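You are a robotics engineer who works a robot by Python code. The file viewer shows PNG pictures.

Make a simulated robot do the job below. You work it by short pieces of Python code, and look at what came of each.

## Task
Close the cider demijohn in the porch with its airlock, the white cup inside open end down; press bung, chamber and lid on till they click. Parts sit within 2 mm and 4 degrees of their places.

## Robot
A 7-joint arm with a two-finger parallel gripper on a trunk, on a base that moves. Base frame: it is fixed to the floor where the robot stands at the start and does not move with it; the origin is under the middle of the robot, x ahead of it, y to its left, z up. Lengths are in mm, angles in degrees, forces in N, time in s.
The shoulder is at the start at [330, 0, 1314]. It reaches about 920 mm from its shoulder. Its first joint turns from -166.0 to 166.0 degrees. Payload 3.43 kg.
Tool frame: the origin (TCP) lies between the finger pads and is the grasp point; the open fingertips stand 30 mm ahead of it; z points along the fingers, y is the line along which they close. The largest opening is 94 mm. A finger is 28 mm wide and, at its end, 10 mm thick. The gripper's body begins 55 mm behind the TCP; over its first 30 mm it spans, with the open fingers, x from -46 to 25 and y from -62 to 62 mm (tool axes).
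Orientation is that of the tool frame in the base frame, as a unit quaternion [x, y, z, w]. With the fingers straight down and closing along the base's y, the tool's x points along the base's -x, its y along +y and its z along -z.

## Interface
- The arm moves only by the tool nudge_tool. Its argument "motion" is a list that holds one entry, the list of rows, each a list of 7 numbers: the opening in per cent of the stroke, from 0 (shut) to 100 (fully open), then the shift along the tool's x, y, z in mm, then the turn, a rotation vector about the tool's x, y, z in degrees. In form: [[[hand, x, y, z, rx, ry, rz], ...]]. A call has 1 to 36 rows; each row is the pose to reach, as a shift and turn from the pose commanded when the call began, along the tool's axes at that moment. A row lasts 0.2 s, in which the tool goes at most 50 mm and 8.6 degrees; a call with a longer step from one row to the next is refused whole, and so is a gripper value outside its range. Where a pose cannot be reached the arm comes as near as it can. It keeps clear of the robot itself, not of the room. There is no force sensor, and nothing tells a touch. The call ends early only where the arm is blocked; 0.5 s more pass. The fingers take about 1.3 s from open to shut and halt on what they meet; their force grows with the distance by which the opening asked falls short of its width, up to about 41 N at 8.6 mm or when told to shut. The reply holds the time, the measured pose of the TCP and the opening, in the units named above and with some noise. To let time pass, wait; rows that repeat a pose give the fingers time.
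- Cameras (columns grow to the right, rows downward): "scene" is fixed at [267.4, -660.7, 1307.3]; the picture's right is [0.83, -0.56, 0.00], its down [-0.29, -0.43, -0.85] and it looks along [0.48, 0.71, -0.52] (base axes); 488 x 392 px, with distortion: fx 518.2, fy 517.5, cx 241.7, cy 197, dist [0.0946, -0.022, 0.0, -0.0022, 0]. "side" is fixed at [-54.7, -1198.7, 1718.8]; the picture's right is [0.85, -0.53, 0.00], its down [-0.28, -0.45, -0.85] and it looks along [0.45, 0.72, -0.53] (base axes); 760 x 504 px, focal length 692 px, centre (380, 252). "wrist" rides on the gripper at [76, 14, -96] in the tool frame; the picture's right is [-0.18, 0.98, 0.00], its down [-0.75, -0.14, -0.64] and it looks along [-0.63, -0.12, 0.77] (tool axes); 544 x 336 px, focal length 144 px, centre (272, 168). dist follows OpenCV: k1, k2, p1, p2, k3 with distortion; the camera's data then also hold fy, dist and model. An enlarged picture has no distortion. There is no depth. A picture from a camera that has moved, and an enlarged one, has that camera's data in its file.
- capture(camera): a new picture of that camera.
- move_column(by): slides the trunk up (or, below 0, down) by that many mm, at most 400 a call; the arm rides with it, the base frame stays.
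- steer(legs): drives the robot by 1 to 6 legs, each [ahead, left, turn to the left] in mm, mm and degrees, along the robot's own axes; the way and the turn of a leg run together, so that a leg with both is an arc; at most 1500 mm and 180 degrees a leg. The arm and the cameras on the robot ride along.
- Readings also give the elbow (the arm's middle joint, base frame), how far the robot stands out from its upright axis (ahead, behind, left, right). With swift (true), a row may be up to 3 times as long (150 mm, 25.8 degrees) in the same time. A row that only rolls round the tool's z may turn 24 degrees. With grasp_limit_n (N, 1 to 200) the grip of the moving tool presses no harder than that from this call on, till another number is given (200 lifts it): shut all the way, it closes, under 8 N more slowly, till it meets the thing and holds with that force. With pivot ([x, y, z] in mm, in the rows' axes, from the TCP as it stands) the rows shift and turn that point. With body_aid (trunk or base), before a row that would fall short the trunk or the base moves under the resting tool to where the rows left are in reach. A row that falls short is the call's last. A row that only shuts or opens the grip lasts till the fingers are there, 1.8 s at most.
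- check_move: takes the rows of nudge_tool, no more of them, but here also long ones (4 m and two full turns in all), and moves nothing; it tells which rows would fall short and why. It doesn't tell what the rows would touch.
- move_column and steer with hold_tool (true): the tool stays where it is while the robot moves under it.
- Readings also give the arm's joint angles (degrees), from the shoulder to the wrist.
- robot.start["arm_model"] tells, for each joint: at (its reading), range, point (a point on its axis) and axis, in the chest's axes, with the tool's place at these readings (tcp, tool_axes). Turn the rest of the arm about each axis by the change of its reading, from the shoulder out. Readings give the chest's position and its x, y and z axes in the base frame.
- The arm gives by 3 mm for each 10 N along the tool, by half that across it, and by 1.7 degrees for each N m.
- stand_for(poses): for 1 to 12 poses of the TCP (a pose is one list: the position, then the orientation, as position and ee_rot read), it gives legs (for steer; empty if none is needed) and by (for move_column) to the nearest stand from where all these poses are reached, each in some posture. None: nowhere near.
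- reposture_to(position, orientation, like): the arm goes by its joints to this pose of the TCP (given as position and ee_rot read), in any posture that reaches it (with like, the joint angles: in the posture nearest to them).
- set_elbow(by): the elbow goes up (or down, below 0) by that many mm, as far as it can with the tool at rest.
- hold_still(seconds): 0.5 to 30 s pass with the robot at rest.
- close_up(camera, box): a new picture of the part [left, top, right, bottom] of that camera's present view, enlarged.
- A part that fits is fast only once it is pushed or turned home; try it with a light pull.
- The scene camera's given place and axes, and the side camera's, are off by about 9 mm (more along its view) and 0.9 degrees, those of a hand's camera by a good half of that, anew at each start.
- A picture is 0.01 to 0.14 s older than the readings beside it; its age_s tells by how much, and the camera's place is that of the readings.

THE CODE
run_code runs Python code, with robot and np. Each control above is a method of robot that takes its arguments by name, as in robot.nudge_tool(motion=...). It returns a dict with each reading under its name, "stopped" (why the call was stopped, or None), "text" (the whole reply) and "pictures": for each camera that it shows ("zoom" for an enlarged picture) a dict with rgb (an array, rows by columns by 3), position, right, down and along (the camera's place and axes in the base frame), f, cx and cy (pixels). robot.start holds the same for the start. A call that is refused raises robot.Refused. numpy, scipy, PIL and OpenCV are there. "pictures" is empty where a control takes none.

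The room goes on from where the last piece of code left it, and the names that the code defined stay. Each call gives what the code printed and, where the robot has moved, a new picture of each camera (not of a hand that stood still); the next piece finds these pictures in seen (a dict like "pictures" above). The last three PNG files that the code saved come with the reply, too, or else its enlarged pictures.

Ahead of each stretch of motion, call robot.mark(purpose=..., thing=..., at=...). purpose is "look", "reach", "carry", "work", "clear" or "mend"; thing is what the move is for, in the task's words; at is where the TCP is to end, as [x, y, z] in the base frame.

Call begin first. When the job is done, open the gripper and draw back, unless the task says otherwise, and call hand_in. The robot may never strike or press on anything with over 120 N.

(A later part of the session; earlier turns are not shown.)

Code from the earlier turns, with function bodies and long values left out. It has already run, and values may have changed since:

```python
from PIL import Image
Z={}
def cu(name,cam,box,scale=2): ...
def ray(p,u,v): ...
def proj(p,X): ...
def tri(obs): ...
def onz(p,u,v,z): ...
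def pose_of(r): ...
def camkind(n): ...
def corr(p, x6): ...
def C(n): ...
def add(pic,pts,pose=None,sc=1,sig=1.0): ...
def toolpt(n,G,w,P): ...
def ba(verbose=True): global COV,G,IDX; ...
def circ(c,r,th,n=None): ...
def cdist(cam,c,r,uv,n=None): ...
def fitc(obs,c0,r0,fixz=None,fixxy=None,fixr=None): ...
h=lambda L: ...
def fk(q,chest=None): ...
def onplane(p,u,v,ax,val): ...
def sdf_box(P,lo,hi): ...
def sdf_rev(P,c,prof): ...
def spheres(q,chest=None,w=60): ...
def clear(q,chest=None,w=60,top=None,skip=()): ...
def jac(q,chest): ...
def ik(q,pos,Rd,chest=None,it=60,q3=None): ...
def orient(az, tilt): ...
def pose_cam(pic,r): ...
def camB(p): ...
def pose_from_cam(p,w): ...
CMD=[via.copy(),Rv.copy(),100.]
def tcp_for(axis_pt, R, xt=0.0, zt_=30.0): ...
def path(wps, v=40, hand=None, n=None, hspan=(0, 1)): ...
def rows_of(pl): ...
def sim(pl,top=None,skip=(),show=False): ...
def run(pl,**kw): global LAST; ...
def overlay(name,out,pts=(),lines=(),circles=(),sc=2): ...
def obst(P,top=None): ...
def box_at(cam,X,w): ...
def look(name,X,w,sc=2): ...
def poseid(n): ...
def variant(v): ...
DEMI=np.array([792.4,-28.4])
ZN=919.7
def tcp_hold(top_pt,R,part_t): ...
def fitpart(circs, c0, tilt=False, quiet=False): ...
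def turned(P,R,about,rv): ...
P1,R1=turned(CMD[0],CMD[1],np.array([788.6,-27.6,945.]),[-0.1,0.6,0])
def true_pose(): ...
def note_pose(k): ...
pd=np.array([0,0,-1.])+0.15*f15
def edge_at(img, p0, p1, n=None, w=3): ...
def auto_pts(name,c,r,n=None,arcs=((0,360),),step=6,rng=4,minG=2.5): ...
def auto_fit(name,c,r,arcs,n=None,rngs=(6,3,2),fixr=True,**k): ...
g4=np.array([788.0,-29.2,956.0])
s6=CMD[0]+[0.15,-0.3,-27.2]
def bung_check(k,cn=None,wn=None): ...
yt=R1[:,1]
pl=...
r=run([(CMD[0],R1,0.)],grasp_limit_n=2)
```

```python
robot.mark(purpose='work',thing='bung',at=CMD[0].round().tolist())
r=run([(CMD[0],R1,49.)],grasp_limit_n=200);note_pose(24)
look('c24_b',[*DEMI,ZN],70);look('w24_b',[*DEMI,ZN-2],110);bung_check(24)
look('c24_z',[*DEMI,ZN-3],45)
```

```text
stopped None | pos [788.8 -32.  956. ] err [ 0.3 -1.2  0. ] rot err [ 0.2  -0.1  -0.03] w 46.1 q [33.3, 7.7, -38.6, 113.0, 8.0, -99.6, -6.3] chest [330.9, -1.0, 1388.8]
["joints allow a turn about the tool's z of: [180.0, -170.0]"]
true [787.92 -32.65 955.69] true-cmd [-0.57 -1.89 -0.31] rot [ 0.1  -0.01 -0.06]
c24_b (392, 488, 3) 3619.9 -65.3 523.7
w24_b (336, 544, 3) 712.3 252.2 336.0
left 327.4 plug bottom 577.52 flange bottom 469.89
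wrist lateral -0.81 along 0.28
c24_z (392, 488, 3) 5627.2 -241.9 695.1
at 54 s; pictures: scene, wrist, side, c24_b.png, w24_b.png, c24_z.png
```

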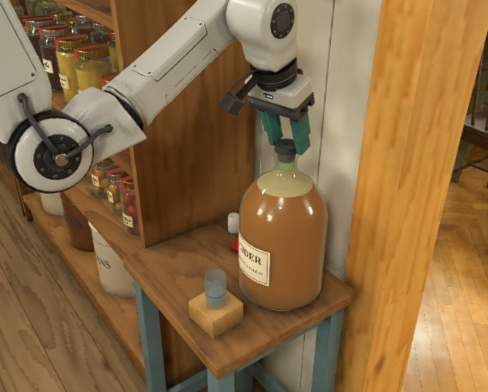

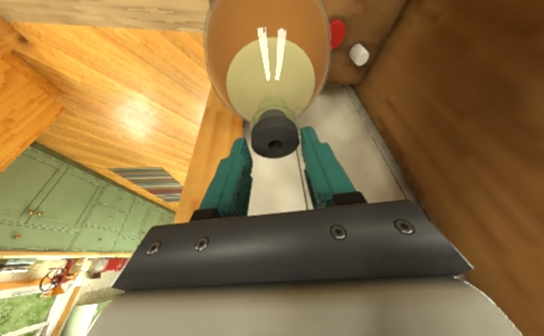

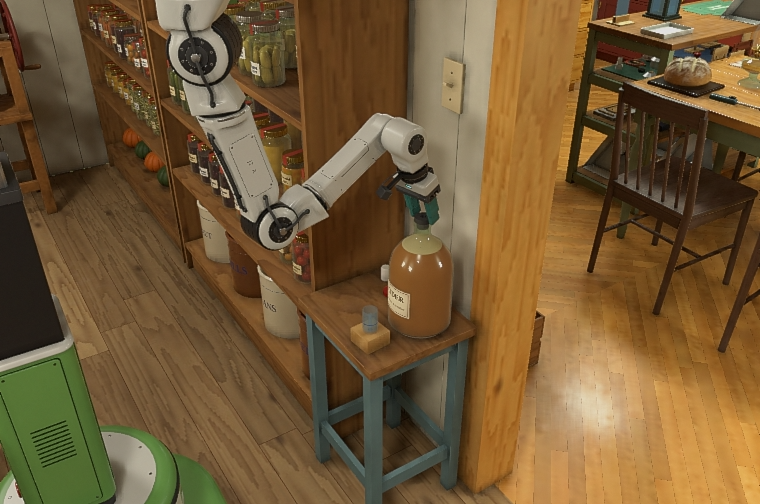

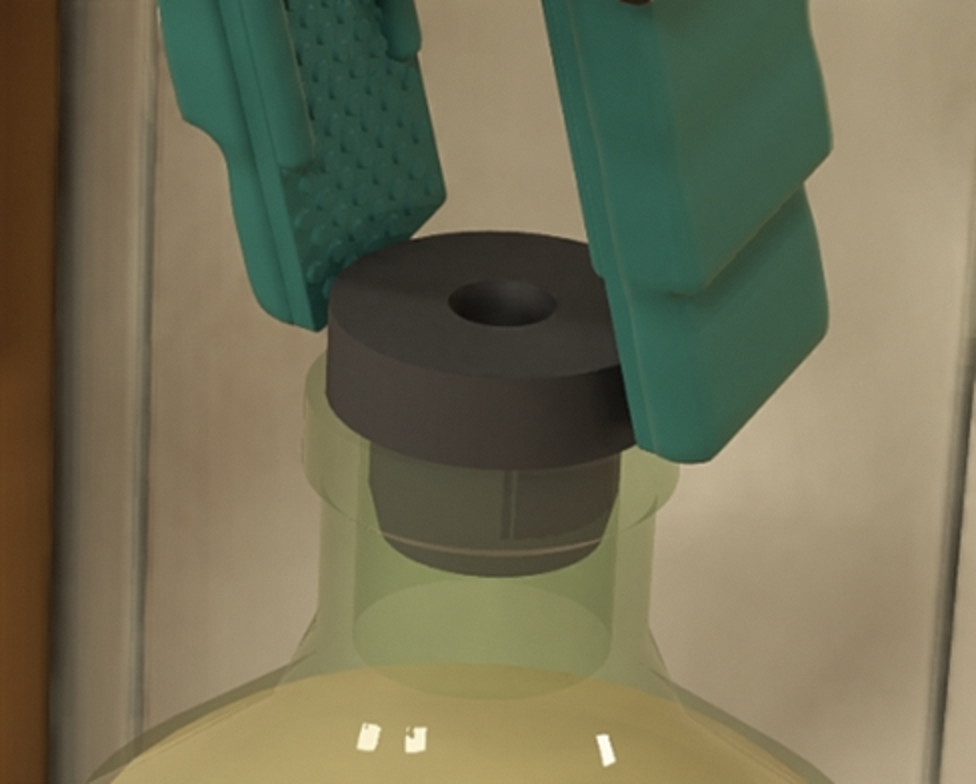

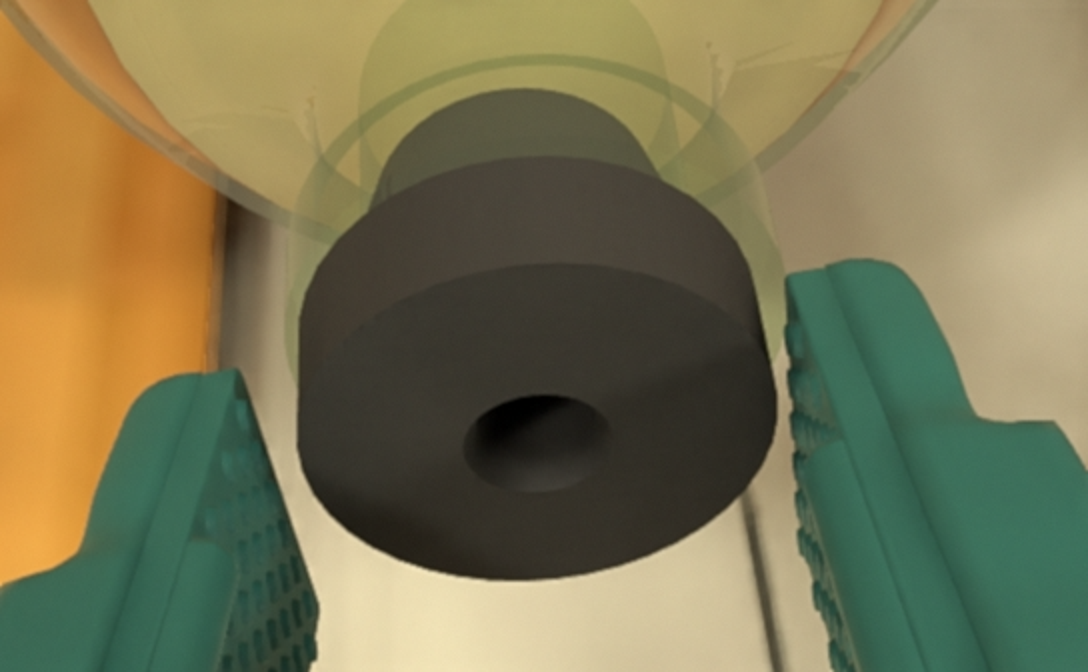

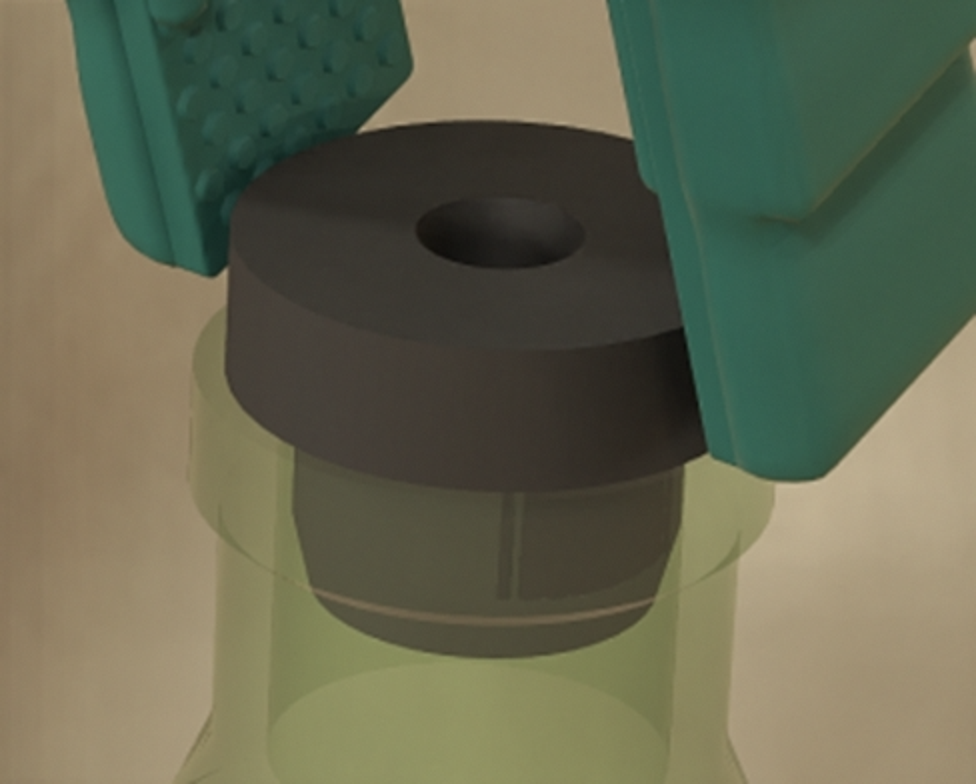

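```python
look('c24_c',[*DEMI,ZN],70)
for n in ['c19_b','c21_b','c22_b','c23_b','c24_b','c24_c']:
    im=Z[n]['rgb'];xl=edge_at(im,(295,345),(345,345))[0];c=xl+170
    print(n,Z[n]['cx'],Z[n]['cy'],'left',round(xl,2),'plug bottom',round(edge_at(im,(c-4,560),(c-4,590))[1],2),'top back',round(edge_at(im,(c,215),(c,240))[1],2),'neck L',round(edge_at(im,(310,560),(335,560),w=6)[0],2),'foam',round(edge_at(im,(470,655),(470,675),w=6)[1],2),'glint',edge_at(im,(370,715),(370,735)).round(1))
a=np.hstack([Z[n]['rgb'][100:310,140:350] for n in ('c22_b','c23_b','c24_b')])
Image.fromarray(np.clip(a.astype(float)*1.7,0,255).astype(np.uint8)).resize((a.shape[1]*3,a.shape[0]*3),Image.BICUBIC).save('cmp.png')
```

```text
c24_c (392, 488, 3) 3619.9 -65.3 523.7
c19_b -65.3 523.7 left 312.09 plug bottom 573.43 top back 227.69 neck L 319.67 foam 663.17 glint [370.  724.2]
c21_b -65.3 523.7 left 317.44 plug bottom 573.69 top back 227.9 neck L 319.8 foam 663.36 glint [370.  724.3]
c22_b -65.3 523.7 left 317.81 plug bottom 573.51 top back 227.7 neck L 319.71 foam 663.12 glint [370.  724.2]
c23_b -65.3 523.7 left 326.77 plug bottom 574.45 top back 228.68 neck L 319.74 foam 663.21 glint [370.  724.2]
c24_b -65.3 523.7 left 327.4 plug bottom 577.52 top back 231.3 neck L 319.71 foam 663.44 glint [370.  724.2]
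c24_c -65.3 523.7 left 327.4 plug bottom 577.52 top back 231.31 neck L 319.8 foam 663.24 glint [370.  724.2]
at 54 s; pictures: c24_c.png, cmp.png
```

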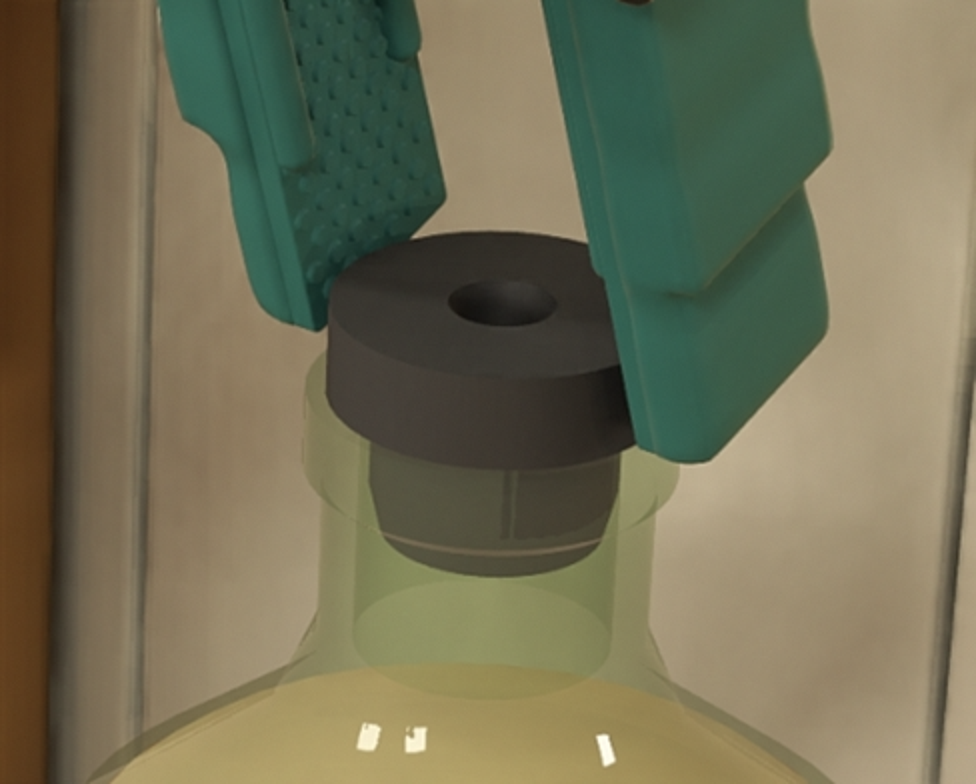

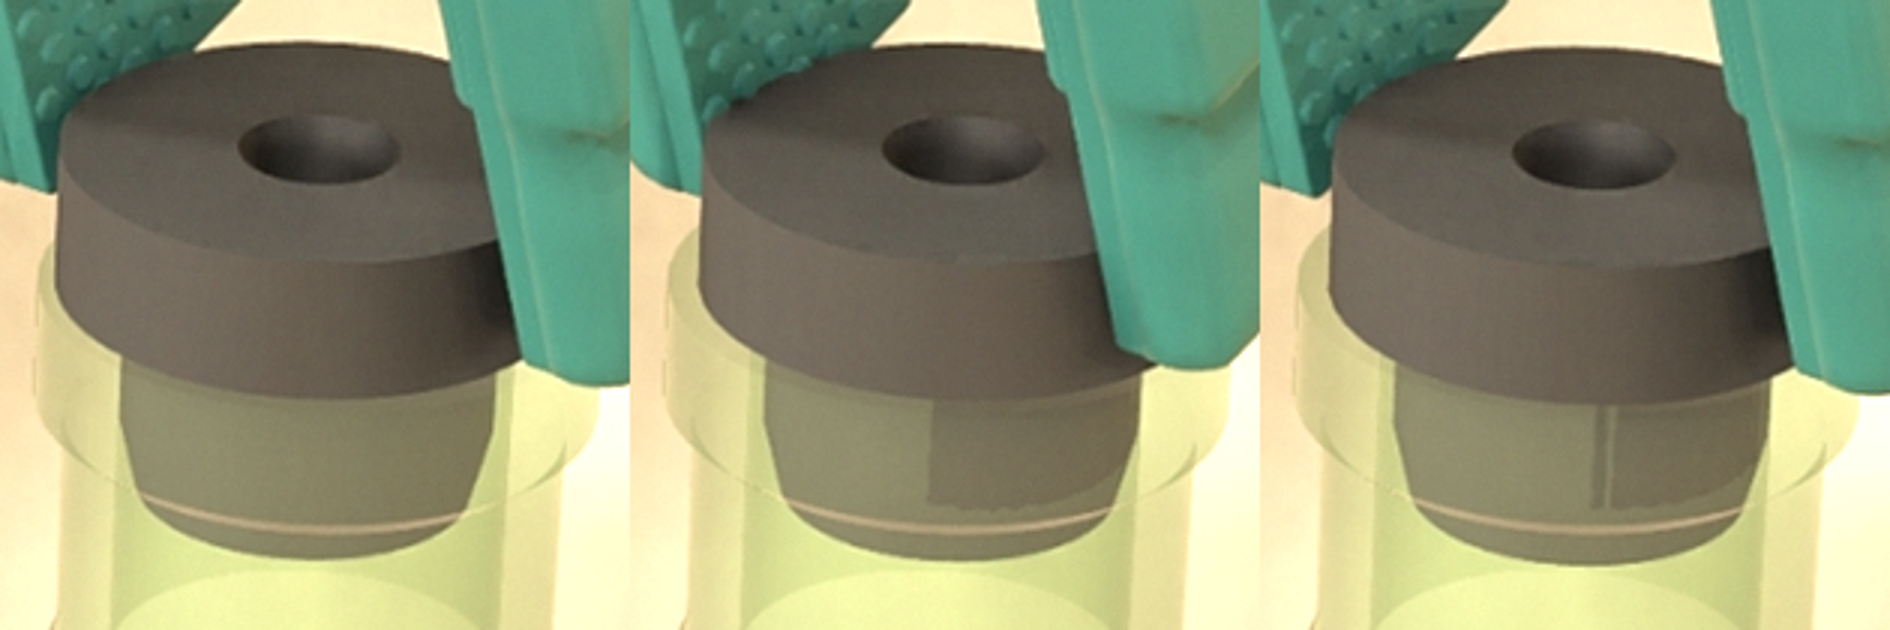

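```python
robot.mark(purpose='work',thing='bung',at=CMD[0].round().tolist())
p2=CMD[0]+yt*1.7
r=run([(p2,R1,49.)]);note_pose(25)
look('c25_b',[*DEMI,ZN],70);look('w25_b',[*DEMI,ZN-2],110);bung_check(25)
r=run([(CMD[0],R1,0.)],grasp_limit_n=2);note_pose(26)
look('c26_b',[*DEMI,ZN],70);look('w26_b',[*DEMI,ZN-2],110);bung_check(26)
```

```text
stopped None | pos [788.5 -29.9 955.8] err [ 0.5 -0.8 -0.2] rot err [ 0.08 -0.12 -0.05] w 46.1 q [33.1, 7.6, -38.7, 113.0, 7.8, -99.5, -6.1] chest [330.9, -1.0, 1388.8]
["joints allow a turn about the tool's z of: [180.0, -170.0]"]
true [787.5  -28.86 954.2 ] true-cmd [-0.54  0.25 -1.8 ] rot [ 0.02 -0.08 -0.08]
c25_b (392, 488, 3) 3619.9 -65.3 523.7
w25_b (336, 544, 3) 712.3 267.1 331.1
left 327.4 plug bottom 577.53 flange bottom 469.88
wrist lateral -0.75 along -0.28
stopped None | pos [788.4 -29.5 956.3] err [ 0.4 -0.4  0.3] rot err [ 0.08 -0.12 -0.05] w 38.2 q [33.0, 7.6, -38.7, 113.1, 7.8, -99.6, -6.1] chest [330.9, -1.0, 1388.9]
["joints allow a turn about the tool's z of: [180.0, -170.0]"]
true [787.39 -28.46 954.68] true-cmd [-0.66  0.66 -1.32] rot [ 0.03 -0.07 -0.07]
c26_b (392, 488, 3) 3619.9 -65.3 523.7
w26_b (336, 544, 3) 712.3 272.0 331.1
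left 316.91 plug bottom 573.69 flange bottom 466.41
wrist lateral 0.64 along -0.51
at 56 s; pictures: scene, wrist, side, w25_b.png, c26_b.png, w26_b.png
```

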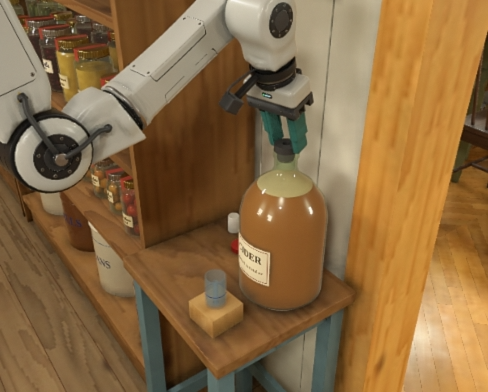

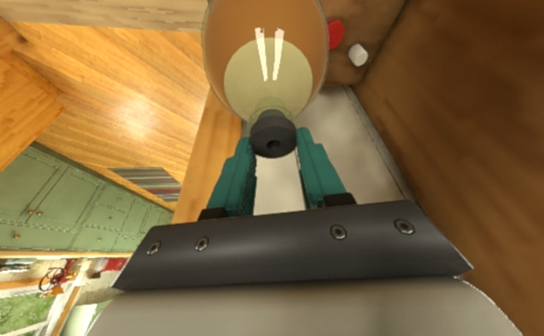

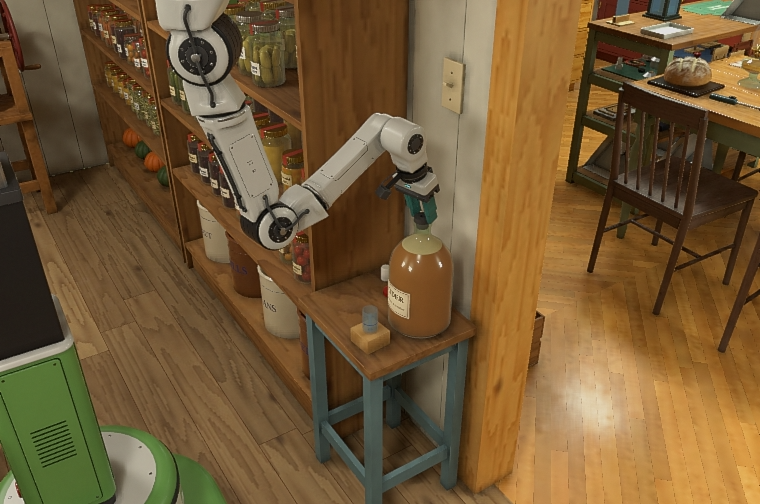

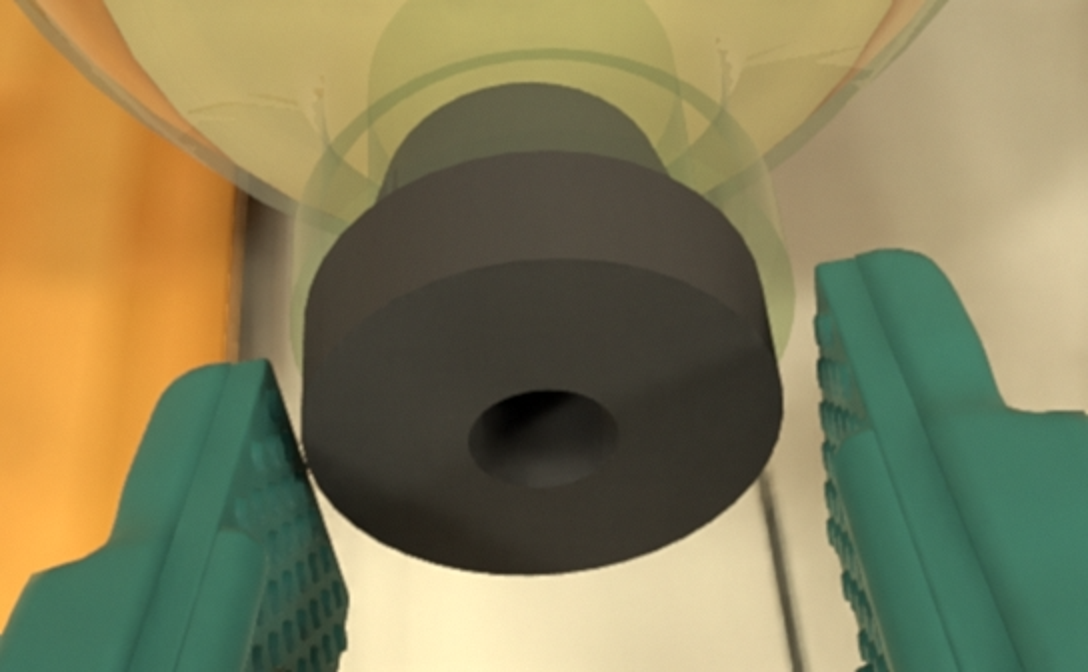

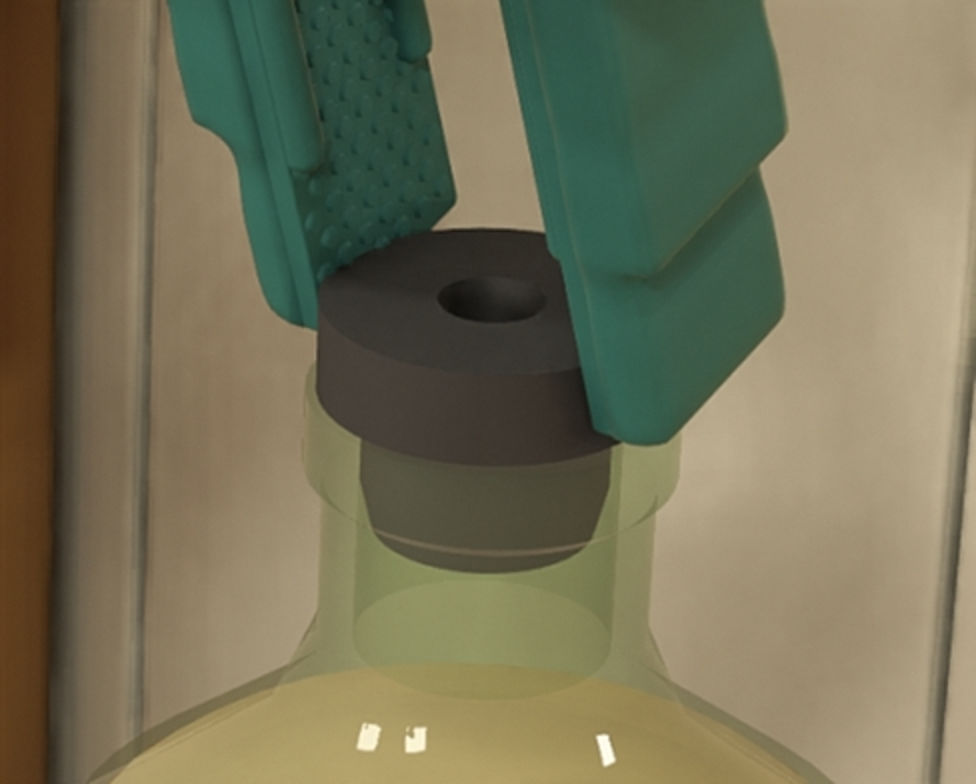

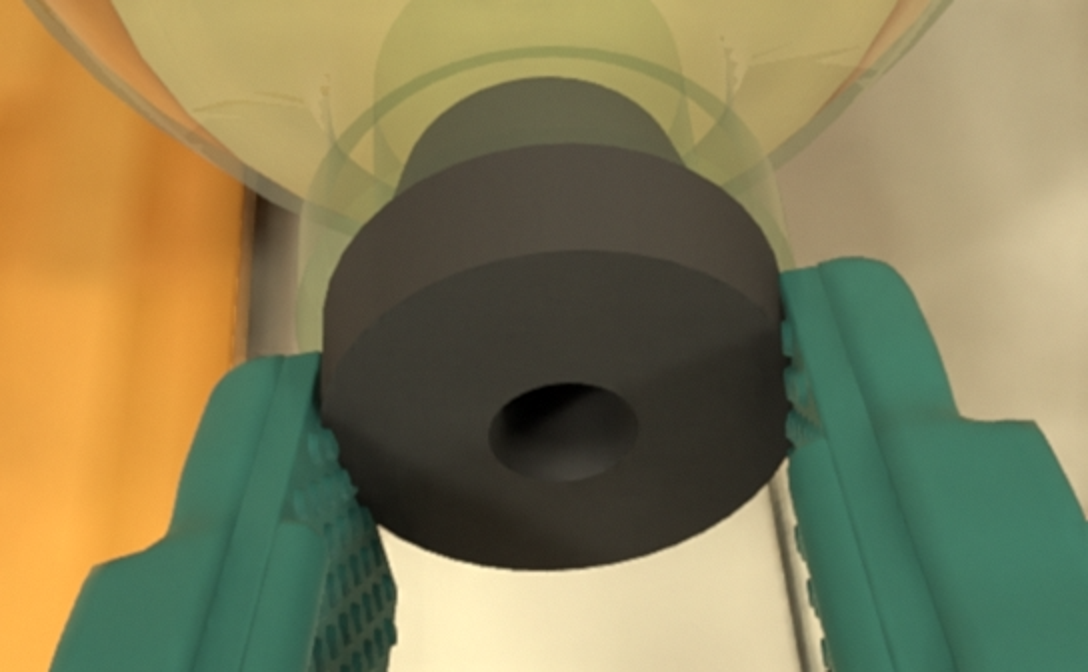

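```python
def prof(n,xs,y0,y1): return np.array([edge_at(Z[n]['rgb'],(x,y0(x)),(x,y1(x)),w=0)[1] for x in xs])
for nm,xs,yc,sg,a,b in (('flange bottom',[350,380,420,460,500,540,580],392,1,172,75),('top back',[440,470,500,530],302,-1,172,73),('plug bottom',[410,440,470,500,530,560,580],523,1,112,52)):
    cx={'flange bottom':498,'top back':502,'plug bottom':494}[nm]
    y=lambda x:yc+sg*b*np.sqrt(max(0,1-((x-cx)/a)**2))
    A=prof('c23_b',xs,lambda x:y(x)-9,lambda x:y(x)+11);B=prof('c24_b',xs,lambda x:y(x)-9,lambda x:y(x)+11)
    print(nm,A.round(1),(B-A).round(1))
for yy,x0,x1 in ((320,315,340),(380,315,340),(460,364,380),(500,365,385),(520,600,620)):
    print(yy,[round(edge_at(Z[n]['rgb'],(x0,yy),(x1,yy),w=1)[0],2) for n in ('c23_b','c24_b')])
```

```text
flange bottom [426.1 443.5 456.7 464.6 467.1 467.  460.6] [2.5 2.3 2.8 2.5 2.8 2.6 3.2]
top back [232.4 229.2 228.7 230.5] [1.8 2.3 2.7 2.6]
plug bottom [556.1 567.4 572.7 574.7 572.8 566.5 558.4] [2.9 2.6 2.9 3.  2.9 2.7 2.6]
320 [np.float64(327.5), np.float64(327.88)]
380 [np.float64(325.91), np.float64(325.99)]
460 [np.float64(369.4), np.float64(369.41)]
500 [np.float64(373.94), np.float64(372.99)]
520 [np.float64(608.39), np.float64(608.81)]
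at 56 s; pictures: none, as the robot has not moved
```

```python
s7=CMD[0].copy()
robot.mark(purpose='work',thing='bung',at=s7.round().tolist())
r=run([(s7,R1,0.)]+[(s7+pd*d,R1,0.) for d in (1,3,5.5,8,10.5,12.5,14,15.5,17,18)],grasp_limit_n=200);note_pose(27);print(r['chest axes'])
tl=r['chest axes'][0][2]
if r['stopped'] is None and tl<0.00135:
    r=run([(s7+pd*d,R1,0.) for d in (18.8,19.5,20.2,20.9,21.5)]+[(s7+pd*21.5,R1,0.)]*8);note_pose(27);print(r['chest axes'])
look('c27_b',[*DEMI,ZN],70);look('w27_b',[*DEMI,ZN-2],110);bung_check(27)
```

```text
stopped None | pos [788.5 -29.6 956.1] err [-2.2 -1.2 18.1] rot err [ 0.23 -0.32 -0.04] w 37.8 q [32.9, 7.7, -38.4, 112.8, 8.1, -99.2, -6.2] chest [328.4, 1.5, 1389.0]
["joints allow a turn about the tool's z of: [180.0, -170.0]"]
true [788.13 -29.94 954.95] true-cmd [-2.52 -1.53 16.95] rot [ 0.23 -0.2  -0.08]
[[1.0, 0.0, 0.0011], [0.0, 1.0, -0.0001], [-0.0011, 0.0001, 1.0]]
stopped None | pos [788.  -29.2 953.6] err [-3.2 -0.9 19.1] rot err [ 0.16 -0.69 -0.05] w 37.8 q [32.9, 7.5, -38.4, 112.6, 7.8, -98.5, -6.5] chest [328.3, 1.5, 1388.9]
["joints allow a turn about the tool's z of: [180.0, -170.0]"]
true [789.53 -29.75 953.51] true-cmd [-1.63 -1.47 19.01] rot [ 0.07 -0.58  0.07]
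[[1.0, 0.0, 0.0012], [0.0, 1.0, -0.0001], [-0.0012, 0.0001, 1.0]]
c27_b (392, 488, 3) 3619.9 -65.3 523.7
w27_b (336, 544, 3) 712.3 262.1 336.0
left 319.63 plug bottom 574.2 flange bottom 466.88
wrist lateral 0.57 along 0.04
at 61 s; pictures: scene, wrist, side, c27_b.png, w27_b.png
```

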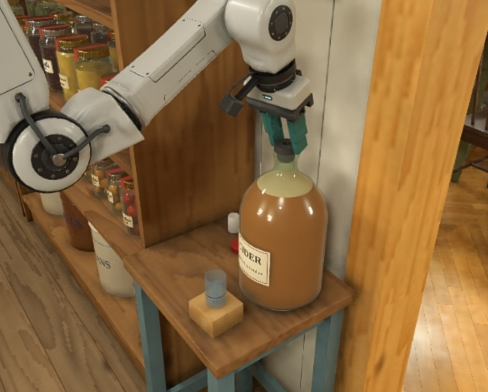

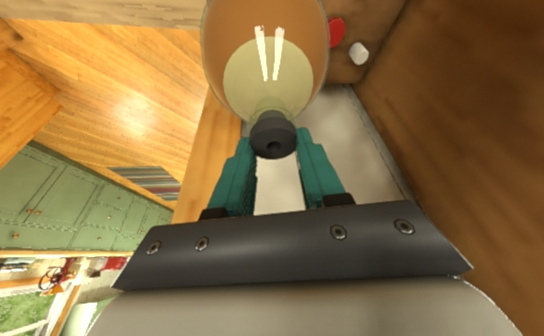

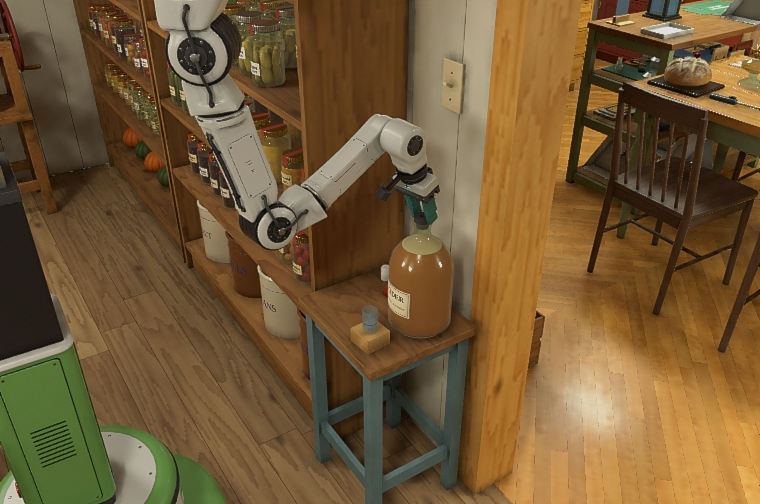

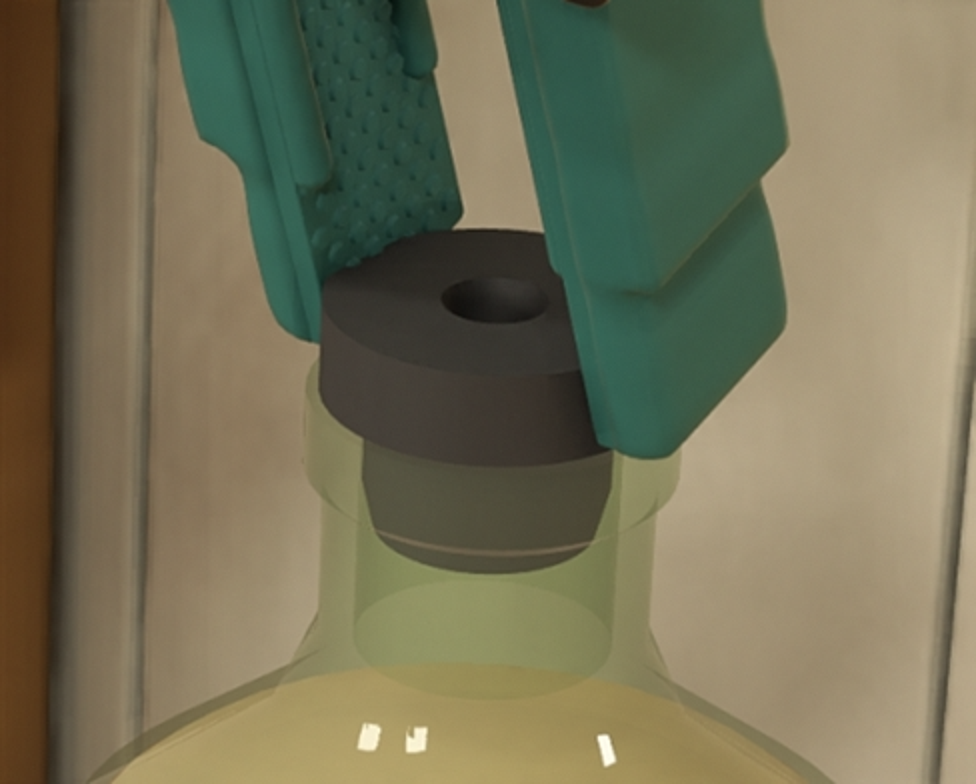

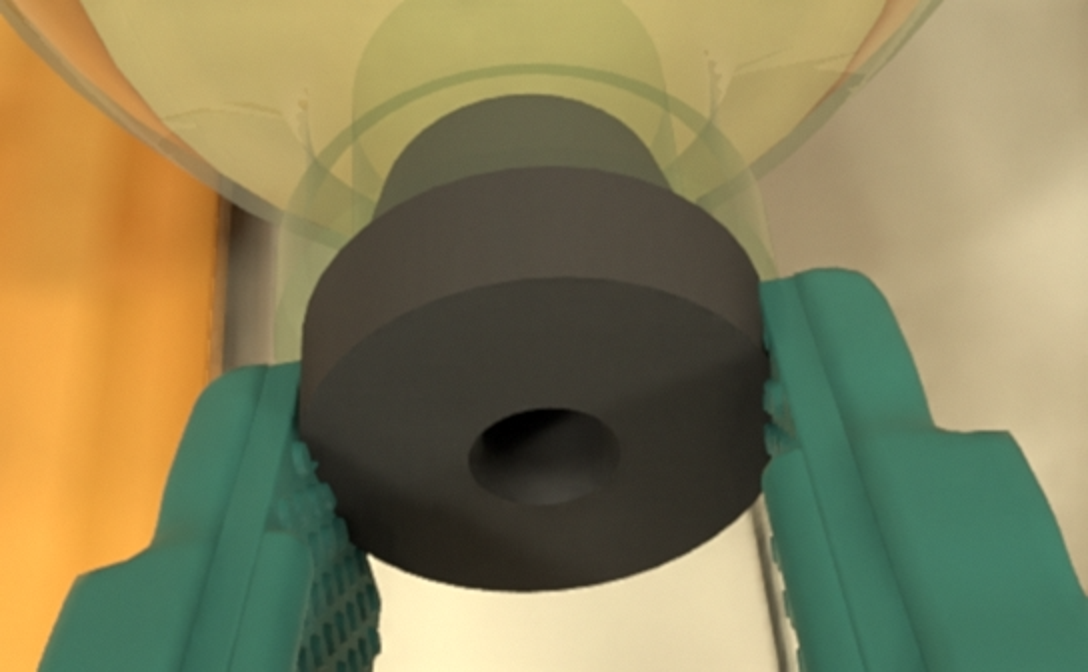

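```python
robot.mark(purpose='work',thing='bung',at=s7.round().tolist())
pl=[(s7+pd*d,R1,0.) for d in (18,14,10.5,7.5,5.5,4.2,3.5)]+[(s7+pd*3.5,R1,53.),(s7+pd*1.5,R1,53.),(s7-yt*1.1,R1,53.)]
r=run(pl);note_pose(28)
look('c28_b',[*DEMI,ZN],70);look('w28_b',[*DEMI,ZN-2],110);bung_check(28)
```

```text
stopped None | pos [788.2 -31.8 956.7] err [-0.1 -1.6  0.7] rot err [-0.01 -0.13 -0.18] w 49.8 q [32.8, 7.6, -38.1, 113.2, 8.0, -99.6, -6.4] chest [330.2, -0.2, 1388.5]
["joints allow a turn about the tool's z of: [180.0, -170.0]"]
true [787.99 -31.49 957.49] true-cmd [-0.34 -1.31  1.49] rot [ 0.12 -0.06 -0.1 ]
c28_b (392, 488, 3) 3619.9 -65.3 523.7
w28_b (336, 544, 3) 712.3 257.2 345.9
left 317.92 plug bottom 574.18 flange bottom 466.89
wrist lateral 0.65 along 0.6
at 64 s; pictures: scene, wrist, side, c28_b.png, w28_b.png
```

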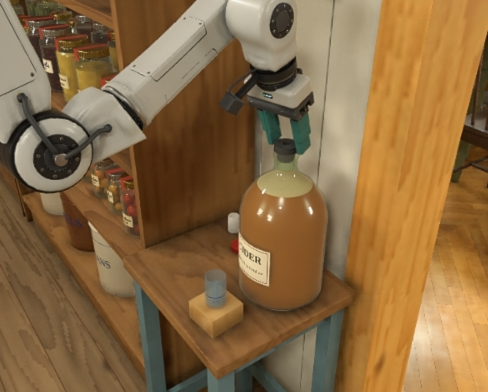

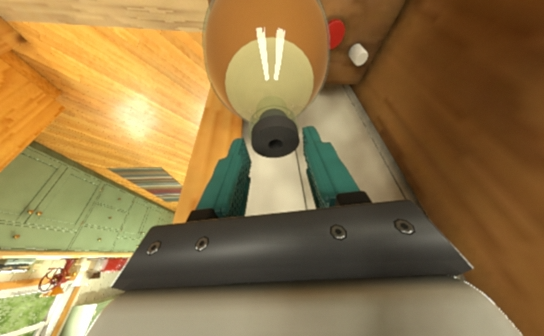

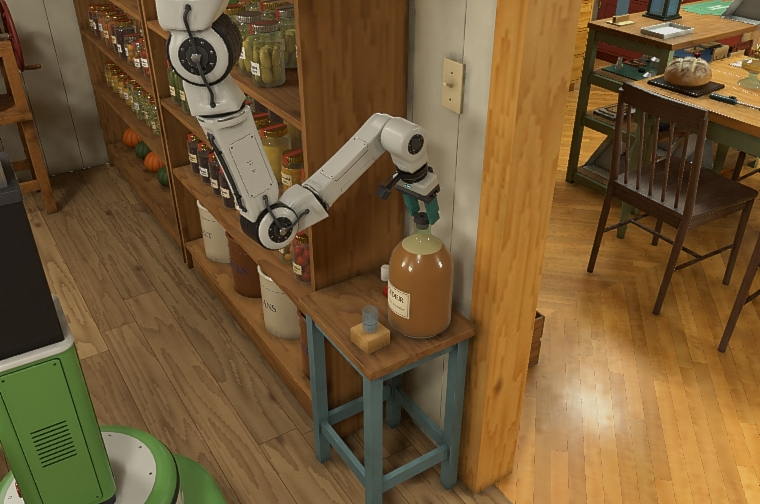

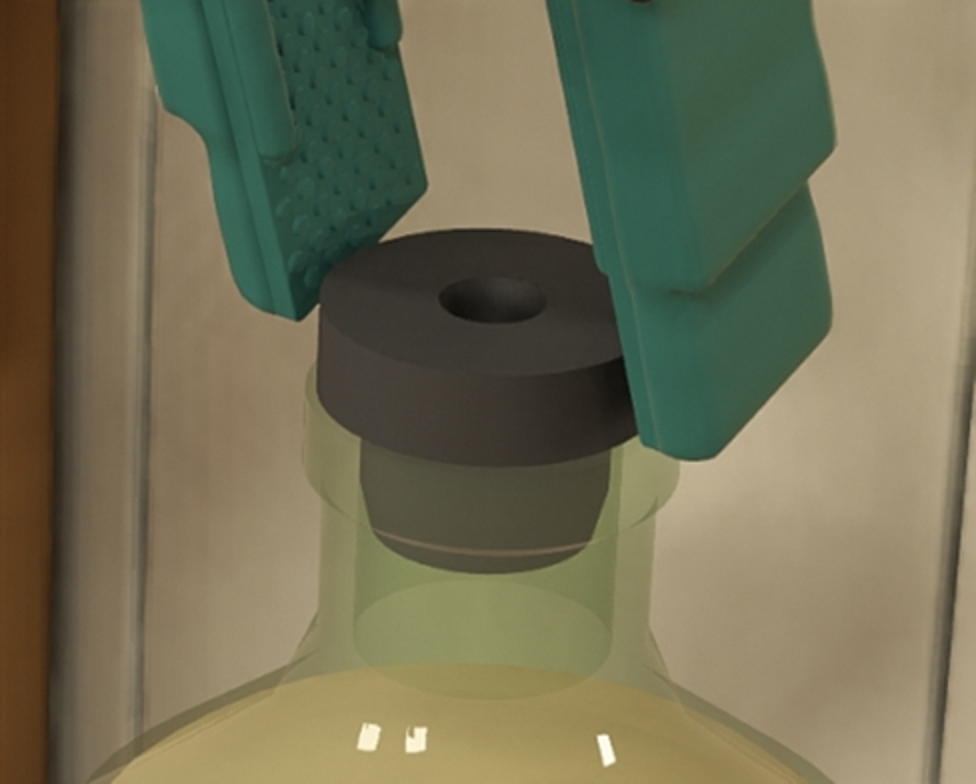

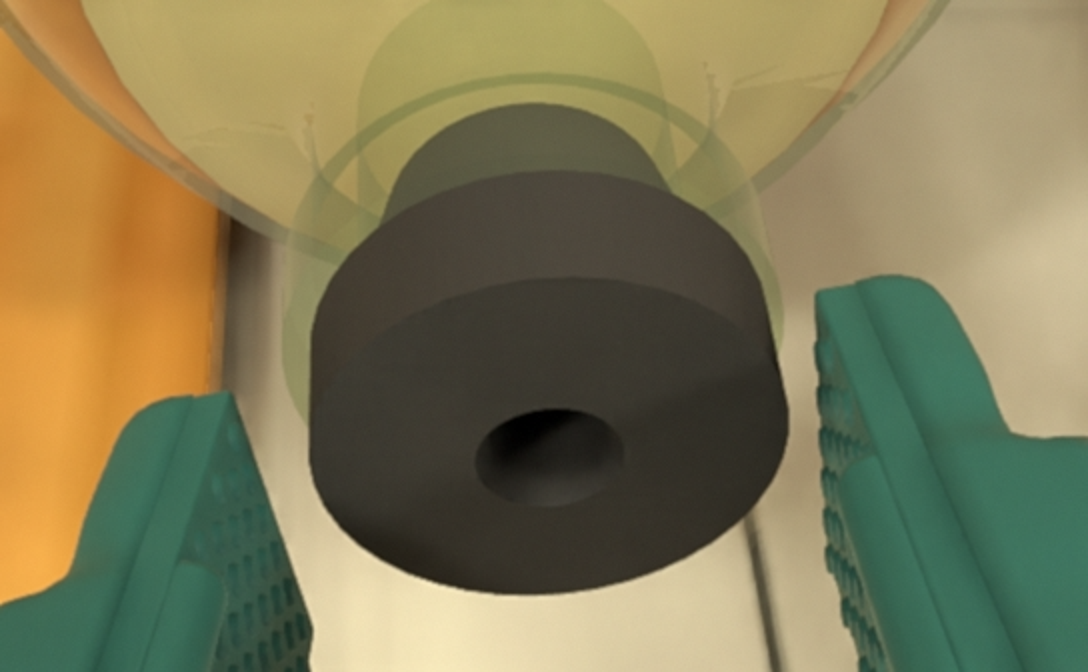

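```python
LAST=robot.hold_still(seconds=3);note_pose(29)
look('c29_b',[*DEMI,ZN],70);look('w29_b',[*DEMI,ZN-2],110);bung_check(29)
```

```text
true [788.09 -31.39 957.19] true-cmd [-0.24 -1.21  1.19] rot [ 0.11 -0.06 -0.09]
c29_b (392, 488, 3) 3619.9 -65.3 523.7
w29_b (336, 544, 3) 712.3 257.2 340.9
left 317.9 plug bottom 574.17 flange bottom 466.98
wrist lateral 0.67 along 0.56
at 67 s; pictures: scene, wrist, side, c29_b.png, w29_b.png
```

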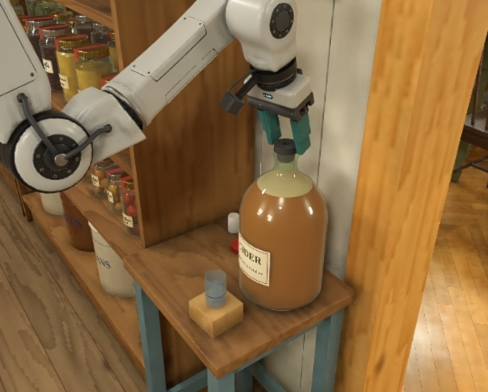

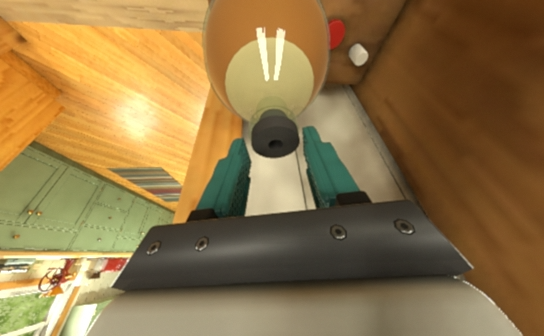

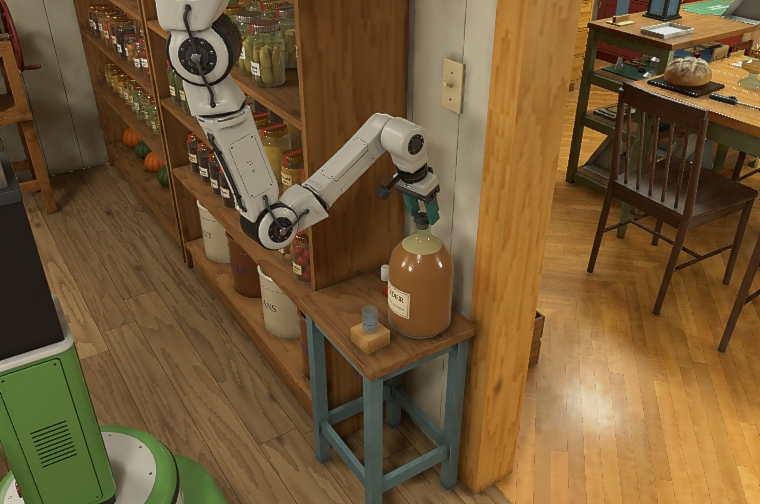

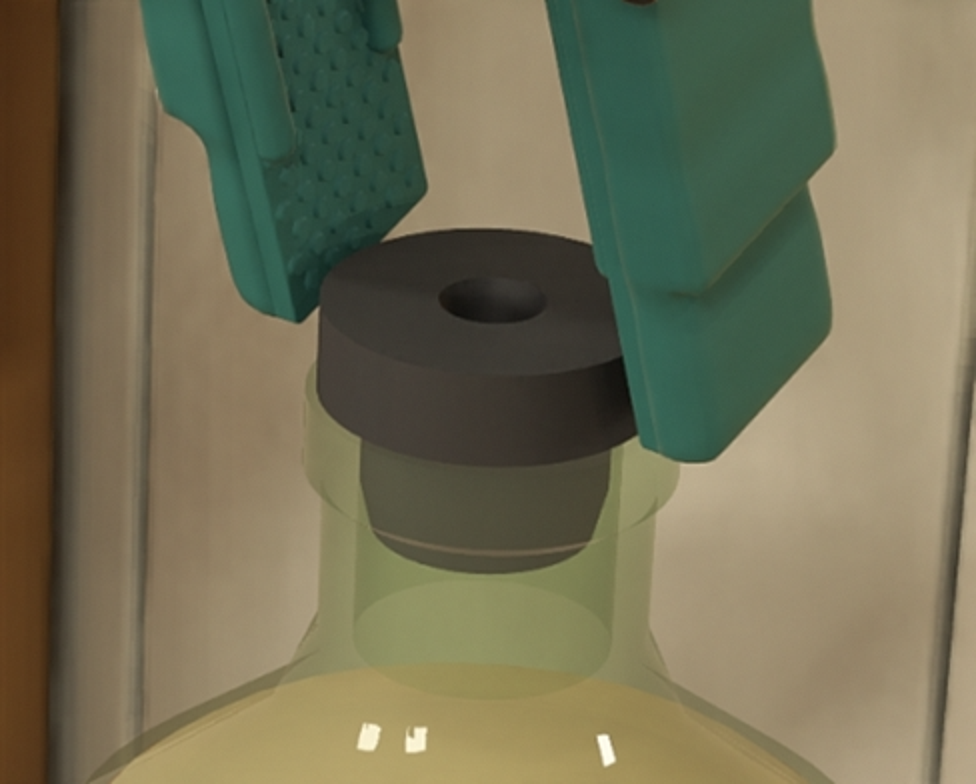

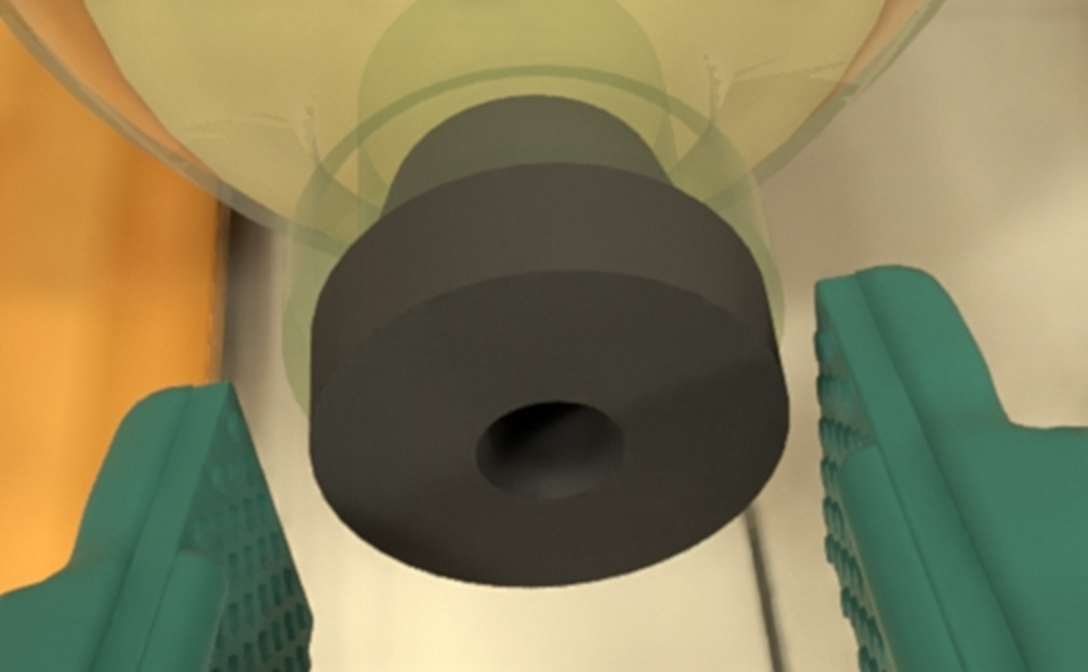

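```python
top1=np.array([794.6,-27.9,964.4])
robot.mark(purpose='work',thing='bung',at=top1.round().tolist())
pl=[(CMD[0]+[1,0.4,6],R1,53.),(top1+[-2,-0.5,4],R1,53.),(top1+[0,0,4],R1,53.),(top1+[0,0,4],R1,0.),(top1+[0,0,1.5],R1,0.)]
pl+=[(top1+pd*d,R1,0.) for d in (1,3,5,7,8.5)]
r=run(pl);note_pose(30);print(r['chest axes'])
look('c30_b',[*DEMI,ZN],70);look('w30_b',[*DEMI,ZN-2],110);bung_check(30)
```

```text
stopped None | pos [794.2 -29.2 964.5] err [-1.6 -1.6  8.6] rot err [-0.01 -0.24 -0.07] w 0.0 q [31.9, 9.1, -38.1, 113.0, 8.4, -100.4, -5.2] chest [328.9, 0.3, 1389.2]
["joints allow a turn about the tool's z of: [180.0, -170.0]"]
true [794.18 -28.13 964.77] true-cmd [-1.65 -0.56  8.87] rot [-0.06 -0.24 -0.06]
[[1.0, 0.0, 0.0004], [0.0, 1.0, 0.0], [-0.0004, 0.0, 1.0]]
c30_b (392, 488, 3) 3619.9 -65.3 523.7
w30_b (336, 544, 3) 712.9 272.0 398.0
left 318.11 plug bottom 574.16 flange bottom 466.81
wrist lateral 0.71 along -0.07
at 70 s; pictures: scene, wrist, side, c30_b.png, w30_b.png
```

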